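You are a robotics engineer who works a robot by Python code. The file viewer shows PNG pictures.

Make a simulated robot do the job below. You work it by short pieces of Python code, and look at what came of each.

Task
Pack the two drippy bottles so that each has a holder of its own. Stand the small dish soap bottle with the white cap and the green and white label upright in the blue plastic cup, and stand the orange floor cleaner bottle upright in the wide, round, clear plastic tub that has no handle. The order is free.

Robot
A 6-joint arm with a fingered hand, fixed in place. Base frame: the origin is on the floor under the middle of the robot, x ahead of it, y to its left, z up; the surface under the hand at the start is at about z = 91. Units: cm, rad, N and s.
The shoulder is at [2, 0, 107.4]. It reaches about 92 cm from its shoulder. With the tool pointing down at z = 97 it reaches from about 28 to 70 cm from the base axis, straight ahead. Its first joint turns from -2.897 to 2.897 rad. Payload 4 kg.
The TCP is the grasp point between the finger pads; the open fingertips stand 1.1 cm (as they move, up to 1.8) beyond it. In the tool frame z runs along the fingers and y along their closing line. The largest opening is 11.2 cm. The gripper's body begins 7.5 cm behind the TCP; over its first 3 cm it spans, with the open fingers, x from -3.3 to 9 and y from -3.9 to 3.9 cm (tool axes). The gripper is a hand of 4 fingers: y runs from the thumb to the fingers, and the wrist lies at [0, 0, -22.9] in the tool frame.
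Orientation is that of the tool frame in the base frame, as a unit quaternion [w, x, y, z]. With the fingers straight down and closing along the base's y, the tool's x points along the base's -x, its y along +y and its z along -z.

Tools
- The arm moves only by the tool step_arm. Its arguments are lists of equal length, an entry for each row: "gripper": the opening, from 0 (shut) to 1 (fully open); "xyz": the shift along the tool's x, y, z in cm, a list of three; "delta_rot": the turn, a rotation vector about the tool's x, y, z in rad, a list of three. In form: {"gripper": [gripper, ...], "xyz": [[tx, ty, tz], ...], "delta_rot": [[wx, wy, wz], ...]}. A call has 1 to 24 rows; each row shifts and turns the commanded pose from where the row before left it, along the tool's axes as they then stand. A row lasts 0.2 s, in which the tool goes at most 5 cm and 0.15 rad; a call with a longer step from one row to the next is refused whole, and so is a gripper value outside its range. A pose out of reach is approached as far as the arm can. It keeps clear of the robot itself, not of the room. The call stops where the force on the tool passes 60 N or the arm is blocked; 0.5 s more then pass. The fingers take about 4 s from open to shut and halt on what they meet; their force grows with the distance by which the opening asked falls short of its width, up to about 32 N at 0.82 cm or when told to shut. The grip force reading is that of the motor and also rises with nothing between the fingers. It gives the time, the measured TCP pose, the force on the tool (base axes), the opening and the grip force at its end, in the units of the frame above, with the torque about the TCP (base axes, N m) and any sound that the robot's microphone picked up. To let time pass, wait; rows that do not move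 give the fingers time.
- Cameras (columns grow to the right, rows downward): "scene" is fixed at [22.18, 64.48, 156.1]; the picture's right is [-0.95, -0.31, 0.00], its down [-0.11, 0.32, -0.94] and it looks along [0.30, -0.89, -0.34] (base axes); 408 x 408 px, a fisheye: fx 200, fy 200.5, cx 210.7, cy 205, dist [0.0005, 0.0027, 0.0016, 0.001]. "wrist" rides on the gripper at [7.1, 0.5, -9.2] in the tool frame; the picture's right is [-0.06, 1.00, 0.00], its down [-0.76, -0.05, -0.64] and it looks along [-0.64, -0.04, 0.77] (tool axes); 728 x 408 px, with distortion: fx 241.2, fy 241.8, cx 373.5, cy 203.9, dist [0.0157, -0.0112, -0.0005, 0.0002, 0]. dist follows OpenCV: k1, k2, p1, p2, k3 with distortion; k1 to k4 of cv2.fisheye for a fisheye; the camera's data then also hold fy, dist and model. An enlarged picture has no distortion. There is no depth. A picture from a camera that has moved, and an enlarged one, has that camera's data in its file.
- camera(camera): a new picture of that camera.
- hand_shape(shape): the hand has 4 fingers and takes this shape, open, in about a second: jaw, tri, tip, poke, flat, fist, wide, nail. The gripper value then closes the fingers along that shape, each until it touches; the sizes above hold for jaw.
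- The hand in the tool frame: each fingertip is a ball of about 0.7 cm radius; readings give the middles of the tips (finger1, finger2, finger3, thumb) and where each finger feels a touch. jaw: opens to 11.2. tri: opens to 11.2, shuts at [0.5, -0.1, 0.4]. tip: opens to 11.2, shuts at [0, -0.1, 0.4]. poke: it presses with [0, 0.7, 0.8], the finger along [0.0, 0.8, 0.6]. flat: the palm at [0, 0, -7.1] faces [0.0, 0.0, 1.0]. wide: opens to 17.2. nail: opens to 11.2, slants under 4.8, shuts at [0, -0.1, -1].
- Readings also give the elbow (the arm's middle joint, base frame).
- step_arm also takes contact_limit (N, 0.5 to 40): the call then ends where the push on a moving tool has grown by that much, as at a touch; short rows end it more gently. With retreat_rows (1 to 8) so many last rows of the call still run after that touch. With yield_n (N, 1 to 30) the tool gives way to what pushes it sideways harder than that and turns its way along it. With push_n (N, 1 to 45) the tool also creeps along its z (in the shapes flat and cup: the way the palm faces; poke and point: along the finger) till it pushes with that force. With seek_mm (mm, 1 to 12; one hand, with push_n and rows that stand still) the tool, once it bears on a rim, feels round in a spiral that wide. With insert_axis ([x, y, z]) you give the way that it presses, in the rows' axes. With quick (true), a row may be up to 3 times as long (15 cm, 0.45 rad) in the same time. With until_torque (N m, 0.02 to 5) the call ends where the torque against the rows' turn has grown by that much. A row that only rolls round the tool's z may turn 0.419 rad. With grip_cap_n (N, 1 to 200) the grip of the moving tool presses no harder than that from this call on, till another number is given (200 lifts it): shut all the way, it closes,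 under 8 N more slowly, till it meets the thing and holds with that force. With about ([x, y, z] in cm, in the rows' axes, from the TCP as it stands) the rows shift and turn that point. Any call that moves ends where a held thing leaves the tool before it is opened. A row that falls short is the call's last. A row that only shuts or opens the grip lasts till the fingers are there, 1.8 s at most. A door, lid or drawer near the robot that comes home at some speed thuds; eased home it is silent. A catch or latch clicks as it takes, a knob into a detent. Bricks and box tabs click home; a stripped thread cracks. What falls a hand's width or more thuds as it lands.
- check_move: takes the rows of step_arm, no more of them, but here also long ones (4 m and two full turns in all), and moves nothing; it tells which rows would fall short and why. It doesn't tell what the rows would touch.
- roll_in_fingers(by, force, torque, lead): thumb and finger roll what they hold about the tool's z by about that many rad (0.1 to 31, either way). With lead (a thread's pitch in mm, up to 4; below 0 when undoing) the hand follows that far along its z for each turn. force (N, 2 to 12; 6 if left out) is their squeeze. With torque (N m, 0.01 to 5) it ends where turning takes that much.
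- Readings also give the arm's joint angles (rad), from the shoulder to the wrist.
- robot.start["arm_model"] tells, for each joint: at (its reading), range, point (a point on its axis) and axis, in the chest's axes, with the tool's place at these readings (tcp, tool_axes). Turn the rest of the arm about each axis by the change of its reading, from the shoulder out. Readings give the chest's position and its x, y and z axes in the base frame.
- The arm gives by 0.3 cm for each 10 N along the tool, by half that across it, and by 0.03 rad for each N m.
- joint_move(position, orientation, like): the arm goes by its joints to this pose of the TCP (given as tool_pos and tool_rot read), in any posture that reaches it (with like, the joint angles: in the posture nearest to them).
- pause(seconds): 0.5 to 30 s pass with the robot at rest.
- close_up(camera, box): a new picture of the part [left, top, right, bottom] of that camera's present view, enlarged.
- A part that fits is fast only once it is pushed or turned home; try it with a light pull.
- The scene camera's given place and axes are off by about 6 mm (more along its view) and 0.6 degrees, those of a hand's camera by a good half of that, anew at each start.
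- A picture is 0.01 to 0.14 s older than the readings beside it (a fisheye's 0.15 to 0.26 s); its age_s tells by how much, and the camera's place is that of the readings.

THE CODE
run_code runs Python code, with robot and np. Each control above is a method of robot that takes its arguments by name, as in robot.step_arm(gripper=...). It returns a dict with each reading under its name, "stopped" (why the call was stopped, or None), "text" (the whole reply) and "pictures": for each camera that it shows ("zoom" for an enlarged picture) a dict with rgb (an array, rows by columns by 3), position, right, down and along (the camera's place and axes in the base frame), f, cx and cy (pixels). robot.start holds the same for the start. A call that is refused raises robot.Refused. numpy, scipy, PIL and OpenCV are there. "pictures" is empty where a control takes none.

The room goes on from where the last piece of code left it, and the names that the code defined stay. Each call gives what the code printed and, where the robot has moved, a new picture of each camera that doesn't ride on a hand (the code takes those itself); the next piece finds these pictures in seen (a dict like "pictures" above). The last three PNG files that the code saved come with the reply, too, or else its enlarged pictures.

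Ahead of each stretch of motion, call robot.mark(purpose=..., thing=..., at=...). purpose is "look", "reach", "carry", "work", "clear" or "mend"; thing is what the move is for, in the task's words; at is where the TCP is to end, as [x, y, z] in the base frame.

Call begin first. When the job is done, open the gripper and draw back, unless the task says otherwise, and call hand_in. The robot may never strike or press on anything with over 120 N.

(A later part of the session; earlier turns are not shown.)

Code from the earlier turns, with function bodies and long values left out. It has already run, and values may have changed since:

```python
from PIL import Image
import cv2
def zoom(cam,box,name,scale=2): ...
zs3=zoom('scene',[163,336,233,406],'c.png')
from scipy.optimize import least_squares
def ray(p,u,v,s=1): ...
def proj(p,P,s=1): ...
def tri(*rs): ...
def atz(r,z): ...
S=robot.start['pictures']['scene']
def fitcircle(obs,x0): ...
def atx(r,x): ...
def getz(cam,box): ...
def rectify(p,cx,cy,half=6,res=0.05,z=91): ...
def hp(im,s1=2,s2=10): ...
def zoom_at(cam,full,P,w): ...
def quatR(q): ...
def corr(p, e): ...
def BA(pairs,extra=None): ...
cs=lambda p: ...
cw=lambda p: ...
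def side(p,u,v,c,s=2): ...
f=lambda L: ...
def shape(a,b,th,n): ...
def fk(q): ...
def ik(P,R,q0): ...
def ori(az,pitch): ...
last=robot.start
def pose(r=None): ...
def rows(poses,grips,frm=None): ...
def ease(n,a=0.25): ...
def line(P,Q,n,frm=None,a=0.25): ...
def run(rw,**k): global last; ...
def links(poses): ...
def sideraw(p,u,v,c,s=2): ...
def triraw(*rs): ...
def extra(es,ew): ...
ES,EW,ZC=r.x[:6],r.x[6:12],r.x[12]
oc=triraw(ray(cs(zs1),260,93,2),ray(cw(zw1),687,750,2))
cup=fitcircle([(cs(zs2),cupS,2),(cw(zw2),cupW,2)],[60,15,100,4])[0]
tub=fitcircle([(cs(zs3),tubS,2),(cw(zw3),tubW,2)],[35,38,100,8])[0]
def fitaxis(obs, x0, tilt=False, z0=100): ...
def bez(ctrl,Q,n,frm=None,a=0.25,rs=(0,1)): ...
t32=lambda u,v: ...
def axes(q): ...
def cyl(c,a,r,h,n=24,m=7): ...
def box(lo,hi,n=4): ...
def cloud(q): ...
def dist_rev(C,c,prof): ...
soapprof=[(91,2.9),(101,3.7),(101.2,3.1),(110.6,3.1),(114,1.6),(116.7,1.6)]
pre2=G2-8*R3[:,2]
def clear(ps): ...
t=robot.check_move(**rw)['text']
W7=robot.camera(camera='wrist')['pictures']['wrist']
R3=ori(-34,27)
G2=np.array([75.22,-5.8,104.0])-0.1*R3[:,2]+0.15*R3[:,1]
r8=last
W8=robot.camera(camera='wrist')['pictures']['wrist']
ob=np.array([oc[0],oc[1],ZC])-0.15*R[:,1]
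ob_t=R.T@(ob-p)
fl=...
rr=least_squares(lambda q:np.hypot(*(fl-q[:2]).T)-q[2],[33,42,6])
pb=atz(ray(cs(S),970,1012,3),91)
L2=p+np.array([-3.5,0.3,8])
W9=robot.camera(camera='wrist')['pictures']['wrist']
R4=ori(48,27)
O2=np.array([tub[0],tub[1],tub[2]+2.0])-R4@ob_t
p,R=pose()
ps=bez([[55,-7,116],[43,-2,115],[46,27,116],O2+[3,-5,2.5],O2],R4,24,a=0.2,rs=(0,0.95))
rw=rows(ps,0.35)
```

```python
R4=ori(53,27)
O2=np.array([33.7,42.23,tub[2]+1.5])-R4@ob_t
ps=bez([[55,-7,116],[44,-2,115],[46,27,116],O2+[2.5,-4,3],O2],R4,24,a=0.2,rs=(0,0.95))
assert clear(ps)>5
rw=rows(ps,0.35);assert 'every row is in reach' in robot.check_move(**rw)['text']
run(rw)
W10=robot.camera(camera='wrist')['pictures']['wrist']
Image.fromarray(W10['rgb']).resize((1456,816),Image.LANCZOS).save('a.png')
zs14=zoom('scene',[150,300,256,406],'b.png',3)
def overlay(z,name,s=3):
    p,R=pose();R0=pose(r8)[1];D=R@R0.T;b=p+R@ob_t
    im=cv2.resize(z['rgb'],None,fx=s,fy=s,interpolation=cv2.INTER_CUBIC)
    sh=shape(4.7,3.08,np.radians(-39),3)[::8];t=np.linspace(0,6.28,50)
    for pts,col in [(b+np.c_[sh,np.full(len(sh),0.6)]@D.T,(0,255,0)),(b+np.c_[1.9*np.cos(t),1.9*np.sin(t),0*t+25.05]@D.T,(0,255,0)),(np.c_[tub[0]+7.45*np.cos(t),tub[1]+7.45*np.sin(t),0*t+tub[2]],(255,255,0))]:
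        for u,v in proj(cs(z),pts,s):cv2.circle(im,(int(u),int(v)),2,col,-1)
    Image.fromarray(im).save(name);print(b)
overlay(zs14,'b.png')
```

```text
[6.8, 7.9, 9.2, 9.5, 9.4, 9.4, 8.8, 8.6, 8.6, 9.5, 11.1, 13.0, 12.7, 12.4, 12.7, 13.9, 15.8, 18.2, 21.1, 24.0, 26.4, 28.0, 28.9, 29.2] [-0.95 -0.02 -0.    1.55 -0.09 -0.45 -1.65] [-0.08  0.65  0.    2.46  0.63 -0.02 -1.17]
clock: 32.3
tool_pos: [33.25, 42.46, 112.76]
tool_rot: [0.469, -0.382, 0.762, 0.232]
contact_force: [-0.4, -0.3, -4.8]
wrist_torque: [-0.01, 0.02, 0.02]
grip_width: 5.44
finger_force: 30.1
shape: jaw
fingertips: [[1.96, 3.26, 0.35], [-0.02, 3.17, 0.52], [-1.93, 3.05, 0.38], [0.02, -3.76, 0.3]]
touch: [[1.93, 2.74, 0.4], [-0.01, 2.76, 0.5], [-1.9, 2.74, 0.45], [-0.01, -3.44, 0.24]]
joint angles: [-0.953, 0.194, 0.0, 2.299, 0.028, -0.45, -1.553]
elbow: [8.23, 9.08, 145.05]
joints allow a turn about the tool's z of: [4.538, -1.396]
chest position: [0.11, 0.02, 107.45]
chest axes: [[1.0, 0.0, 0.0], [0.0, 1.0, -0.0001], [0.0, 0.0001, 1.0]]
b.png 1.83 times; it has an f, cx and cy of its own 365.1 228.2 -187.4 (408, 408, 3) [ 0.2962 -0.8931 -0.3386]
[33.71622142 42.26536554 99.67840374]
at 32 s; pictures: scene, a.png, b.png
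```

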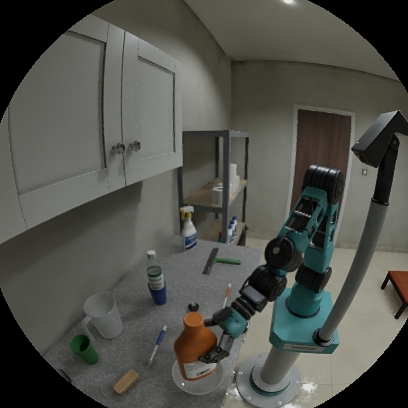

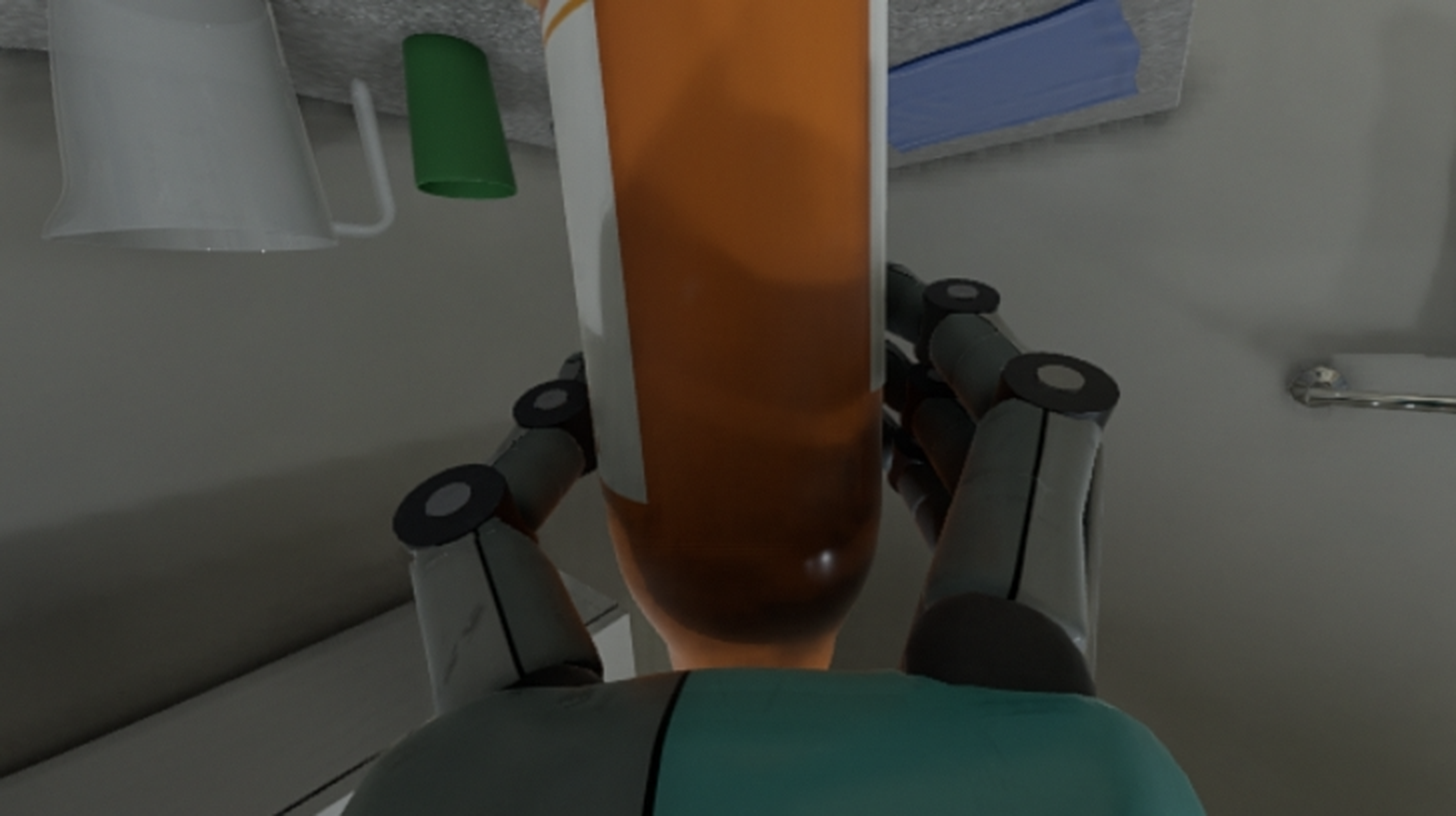

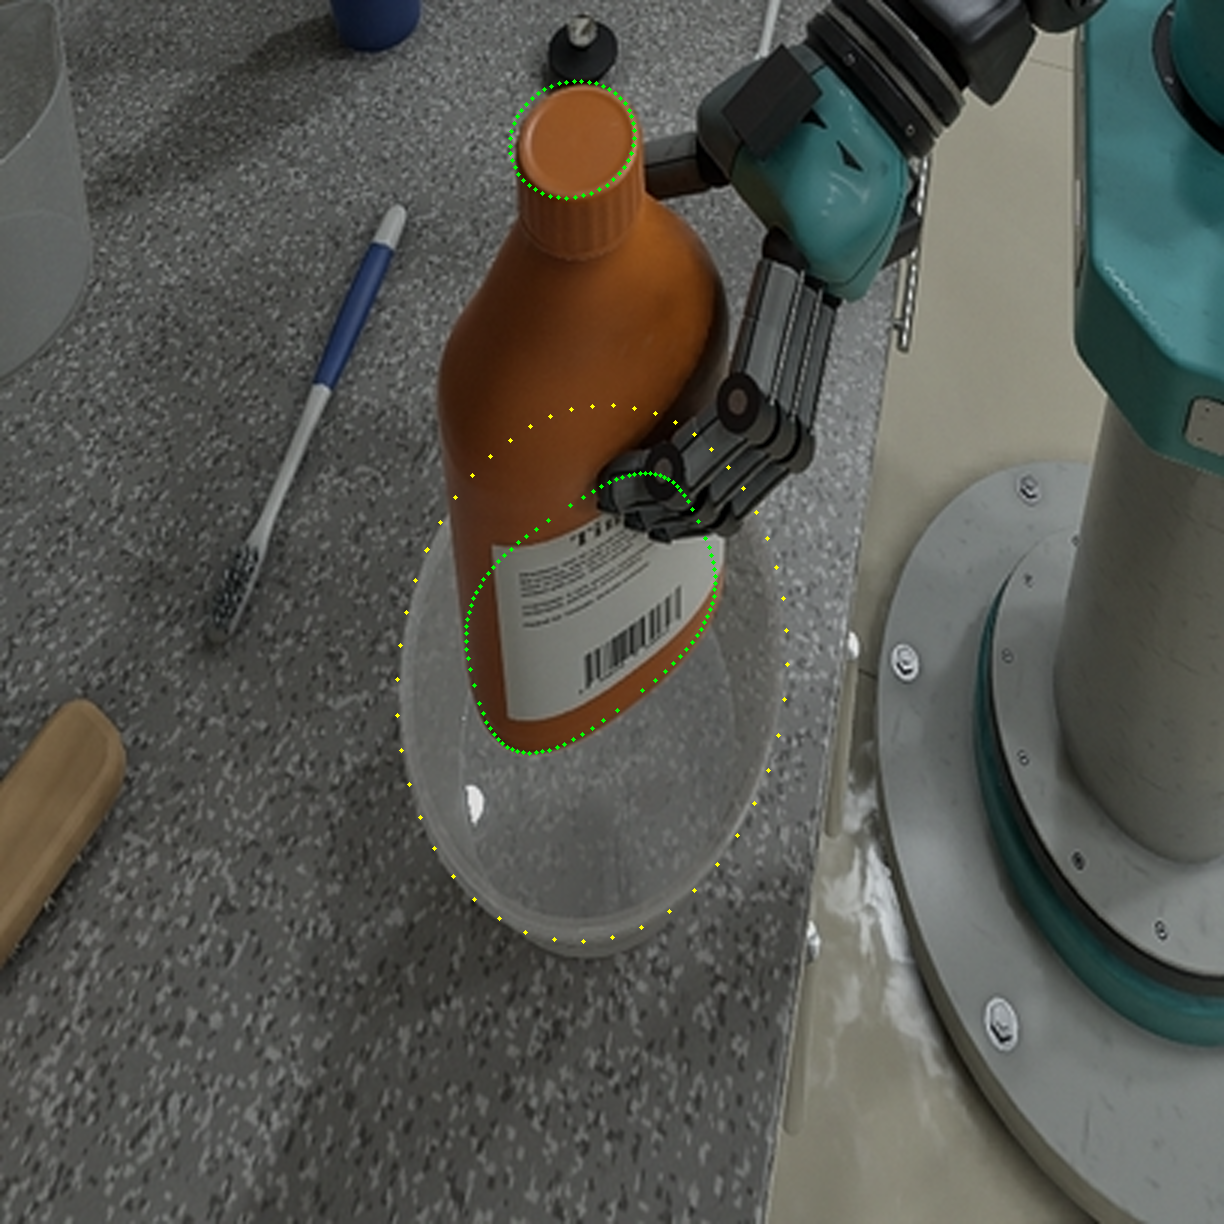

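```python
p,R=pose()
dz=np.cumsum([0.5]*15+[0.3,0.25,0.2,0.2,0.2,0.2,0.2,0.2])
run(rows([(p+[0,0,-d],R) for d in dz],0.35),contact_limit=7)
zs15=zoom('scene',[150,300,256,406],'b.png',3)
overlay(zs15,'b.png')
```

```text
clock: 36.8
tool_pos: [33.31, 42.42, 104.5]
tool_rot: [0.469, -0.382, 0.762, 0.231]
contact_force: [-0.1, 0.2, -3.0]
wrist_torque: [0.02, 0.06, -0.02]
grip_width: 5.44
finger_force: 30.1
shape: jaw
fingertips: [[1.96, 3.26, 0.35], [-0.02, 3.17, 0.52], [-1.93, 3.05, 0.38], [0.02, -3.76, 0.3]]
touch: [[1.92, 2.79, 0.37], [0.0, 2.83, 0.57], [-1.89, 2.61, 0.38], [0.06, -3.3, 0.23]]
joint angles: [-0.953, 0.394, 0.0, 2.391, 0.035, -0.742, -1.539]
elbow: [12.39, 15.06, 141.6]
joints allow a turn about the tool's z of: [4.538, -1.396]
chest position: [0.11, 0.01, 107.45]
chest axes: [[1.0, 0.0, 0.0], [0.0, 1.0, 0.0], [0.0, 0.0, 1.0]]
stopped in row 20: the force on the tool changed by as much as was asked; the commanded pose now lies on the row's line, as far along as the tool got
b.png 1.83 times; it has an f, cx and cy of its own 365.1 228.2 -187.4 (408, 408, 3) [ 0.2962 -0.8931 -0.3386]
[33.7860222  42.20499026 91.41907574]
at 37 s; pictures: scene, b.png
```

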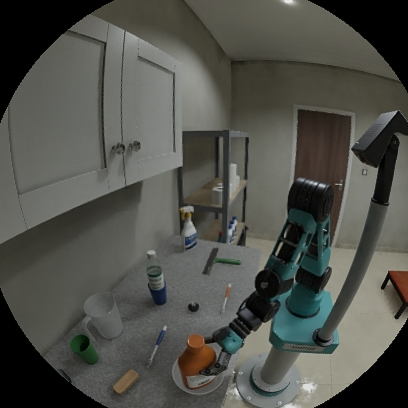

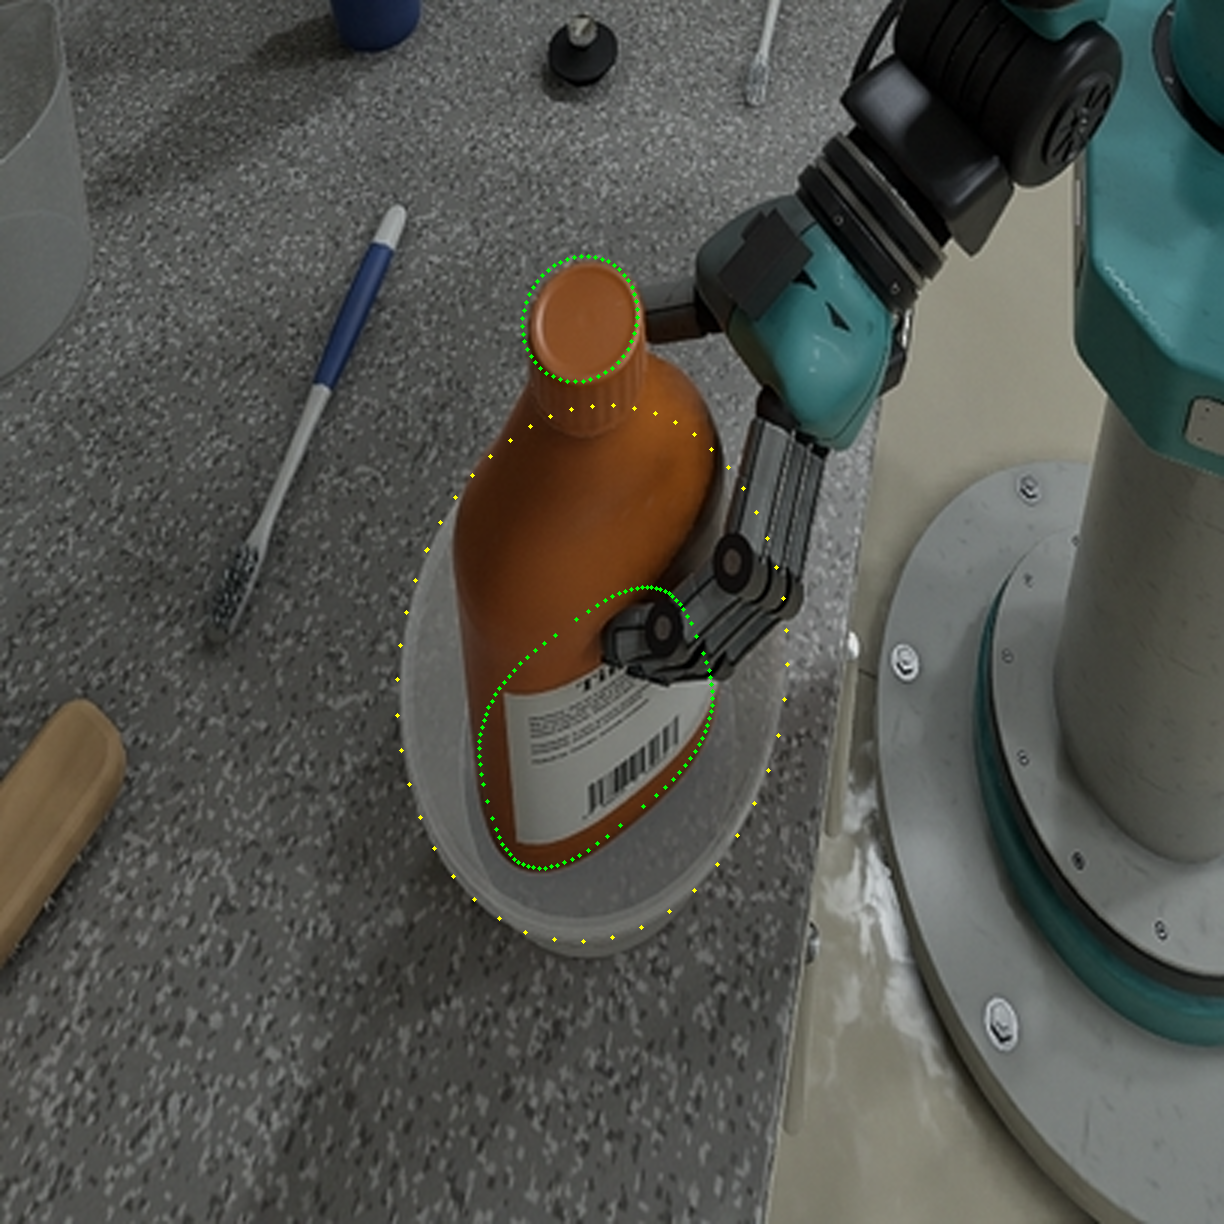

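```python
p,R=pose();h=np.array([np.cos(np.radians(53)),np.sin(np.radians(53)),0])
E=p-11*h+[0,0,15]
ps=[(p,R)]+bez([p-4.5*h+[0,0,3],p-8.5*h+[0,0,8],E],ori(53,35),11,rs=(0.3,1))
links(ps)
rw=rows(ps,[0.8,0.85,0.9,0.95]+[1.0]*8);t=robot.check_move(**rw)['text'];print(t);assert 'every row is in reach' in t
robot.mark(purpose='clear',thing='orange floor cleaner bottle',at=E.tolist())
run(rw)
W11=robot.camera(camera='wrist')['pictures']['wrist']
Image.fromarray(W11['rgb']).resize((1456,816),Image.LANCZOS).save('a.png')
zs16=zoom('scene',[150,300,256,406],'b.png',2)
zs17=zoom('scene',[114,205,224,315],'c.png',3)
```

```text
[ 33.3  42.4 104.5] [-0.95  0.39  0.    2.39  0.04 -0.75 -1.54] el [ 13.  15. 142.] w [ 19.  24. 122.] [ 21.  26. 115.]
[ 33.1  42.1 104.7] [-0.96  0.38  0.    2.4   0.04 -0.75 -1.54] el [ 12.  15. 142.] w [ 19.  24. 122.] [ 21.  26. 115.]
[ 32.5  41.3 105.5] [-0.96  0.35  0.    2.43  0.04 -0.74 -1.53] el [ 12.  14. 143.] w [ 18.  23. 123.] [ 20.  25. 116.]
[ 31.5  40.1 106.8] [-0.96  0.28 -0.    2.47  0.04 -0.71 -1.53] el [ 10.  12. 144.] w [ 17.  22. 124.] [ 19.  24. 117.]
[ 30.6  38.8 108.4] [-0.96  0.21  0.    2.5   0.04 -0.66 -1.53] el [  9.  10. 145.] w [ 16.  20. 126.] [ 18.  23. 119.]
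[ 29.7  37.6 110.2] [-0.96  0.12 -0.    2.5   0.04 -0.56 -1.54] el [  7.   7. 146.] w [ 15.  19. 128.] [ 18.  22. 121.]
[ 28.9  36.6 112.1] [-0.96  0.04 -0.    2.5   0.04 -0.44 -1.54] el [  5.   4. 146.] w [ 14.  17. 130.] [ 17.  21. 123.]
[ 28.2  35.6 114. ] [-0.96 -0.04  0.    2.47  0.03 -0.32 -1.54] el [  3.   2. 146.] w [ 13.  16. 132.] [ 16.  20. 126.]
[ 27.5  34.8 116. ] [-0.96 -0.11  0.    2.44  0.03 -0.19 -1.55] el [  2.  -0. 146.] w [ 13.  15. 134.] [ 16.  19. 128.]
[ 27.   34.1 117.9] [-0.96 -0.17  0.    2.4   0.03 -0.07 -1.55] el [  1.  -2. 146.] w [ 12.  14. 136.] [ 16.  19. 131.]
[ 26.8  33.7 119.1] [-0.96 -0.2   0.    2.37  0.03 -0.   -1.55] el [ -0.  -3. 146.] w [ 12.  14. 137.] [ 15.  19. 132.]
[ 26.7  33.6 119.5] [-0.96 -0.2   0.    2.36  0.03  0.02 -1.55] el [ -0.  -3. 146.] w [ 12.  14. 137.] [ 15.  19. 133.]
every row is in reach
fingertips at the last pose, as now bent (base frame): [[23.7, 35.0, 117.7], [24.4, 36.0, 119.2], [25.1, 36.7, 120.9], [29.9, 31.6, 119.3]]
clock: 41.1
tool_pos: [26.56, 33.78, 119.51]
tool_rot: [0.413, -0.395, 0.793, 0.21]
contact_force: [-0.3, 0.2, -0.2]
wrist_torque: [-0.01, 0.0, 0.0]
grip_width: 11.18
finger_force: 0.1
shape: jaw
fingertips: [[1.91, 6.29, 0.55], [0.03, 6.3, 0.48], [-1.88, 6.36, 0.48], [0.04, -6.44, 0.33]]
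joint angles: [-0.951, -0.204, 0.0, 2.36, 0.017, 0.023, -1.553]
elbow: [-0.3, -3.28, 146.05]
joints allow a turn about the tool's z of: [4.538, -1.396]
chest position: [0.11, 0.01, 107.45]
chest axes: [[1.0, 0.0, 0.0], [0.0, 1.0, 0.0], [0.0, 0.0, 1.0]]
b.png 1.83 times; it has an f, cx and cy of its own 365.1 228.2 -187.4 (408, 408, 3) [ 0.2962 -0.8931 -0.3386]
c.png 3.04 times; it has an f, cx and cy of its own 607.3 360.9 -0.2 (408, 408, 3) [ 0.2962 -0.8931 -0.3386]
at 41 s; pictures: scene, a.png, b.png, c.png
```

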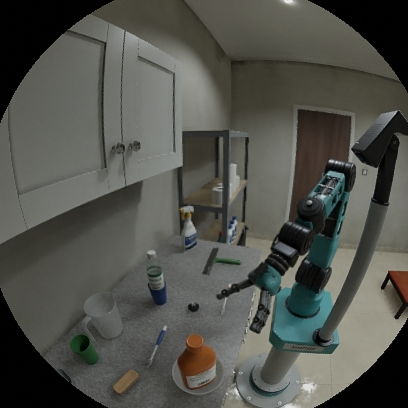

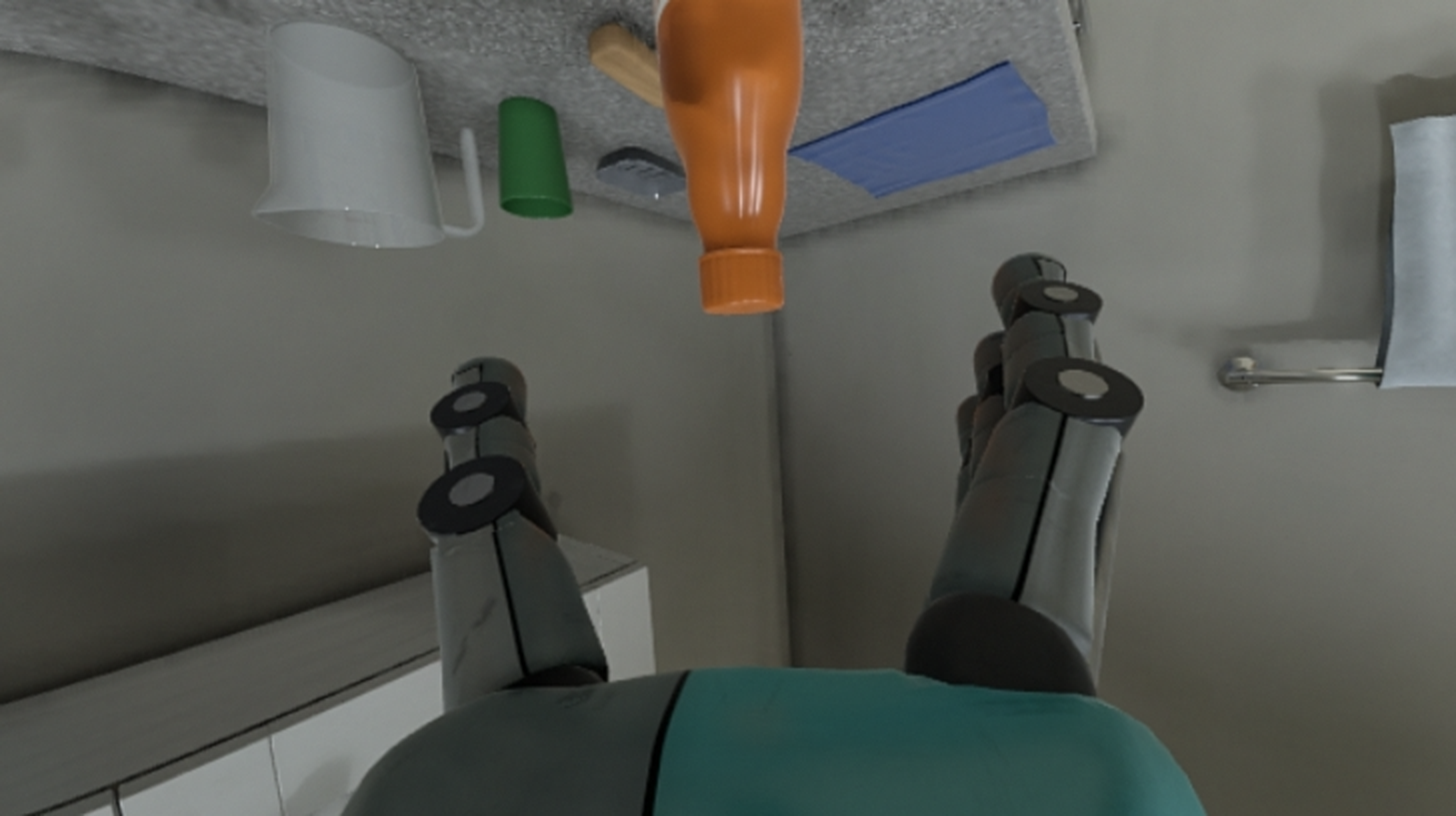

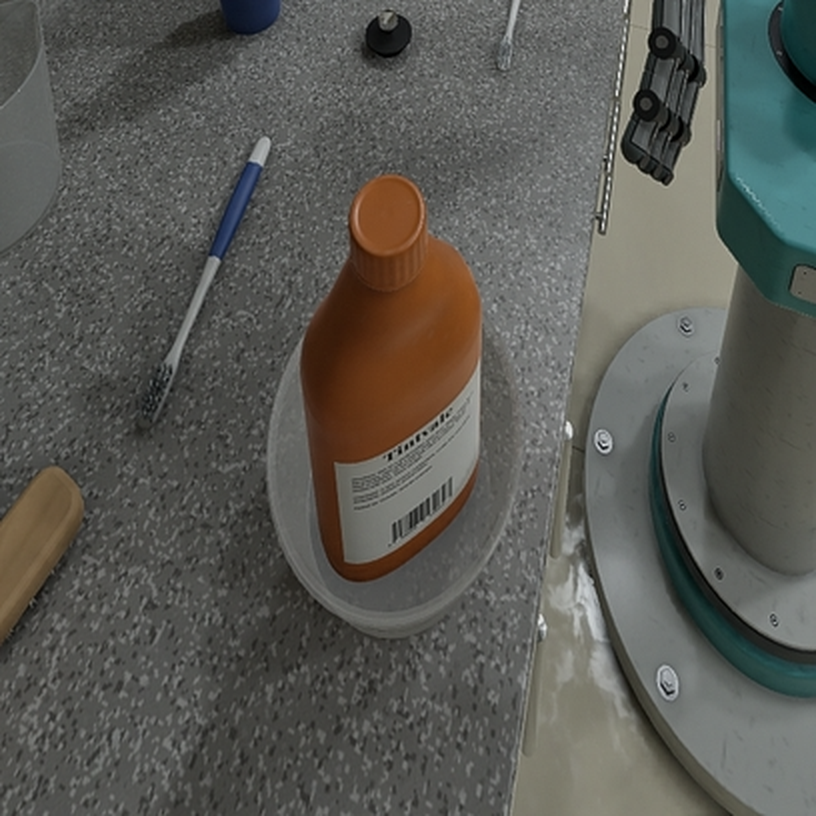

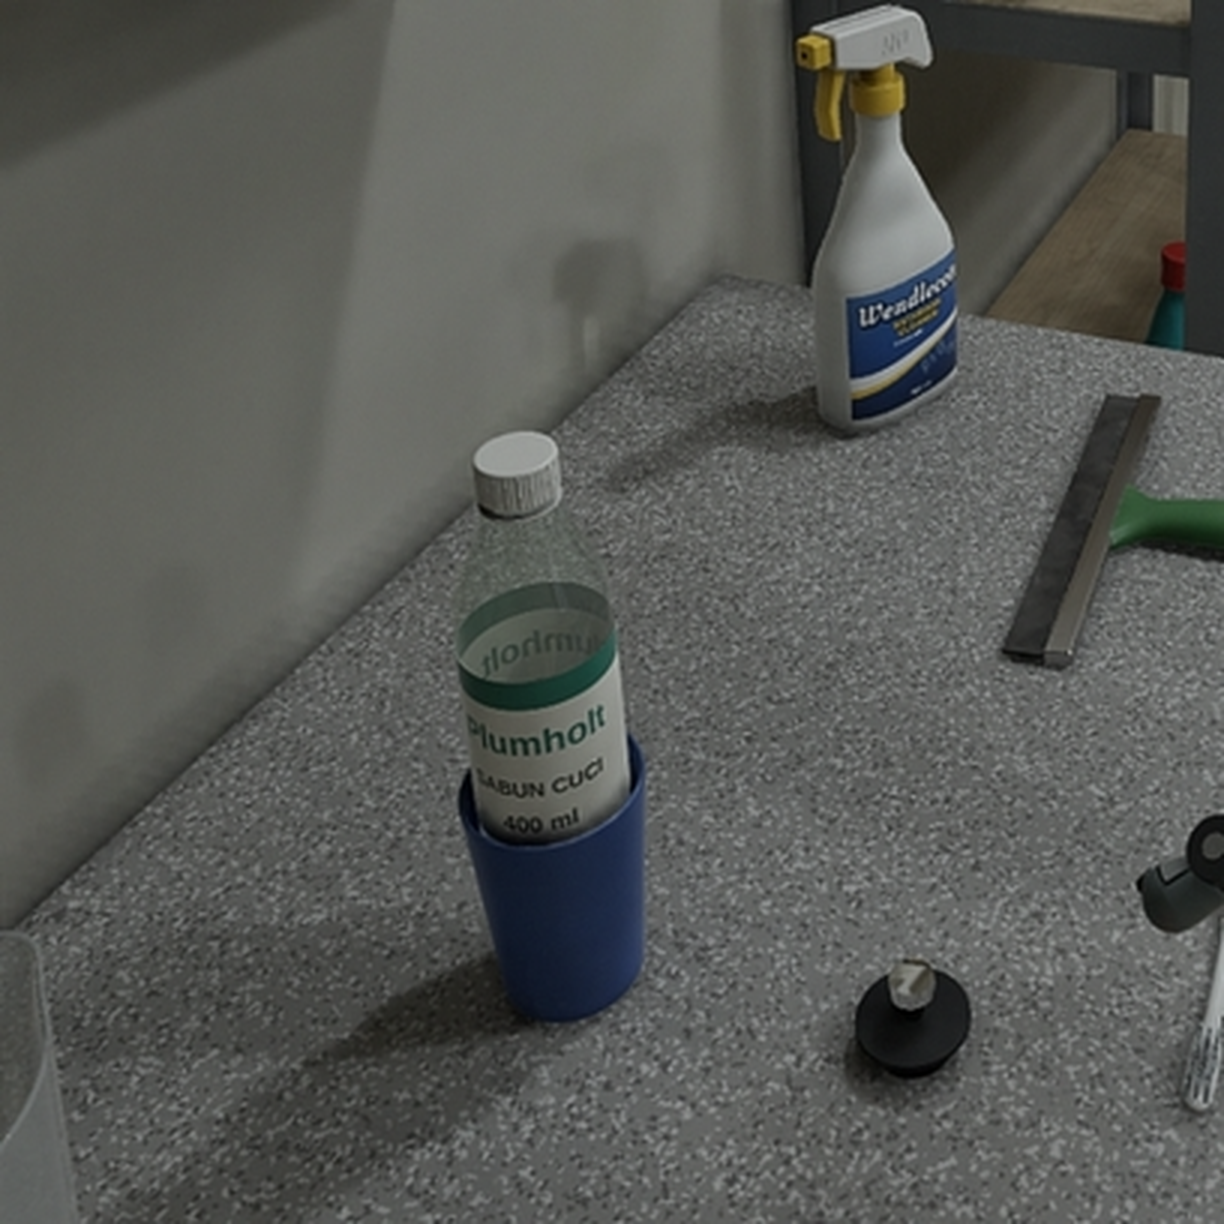

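Request:
hand_in()

```text
Handed in.
```

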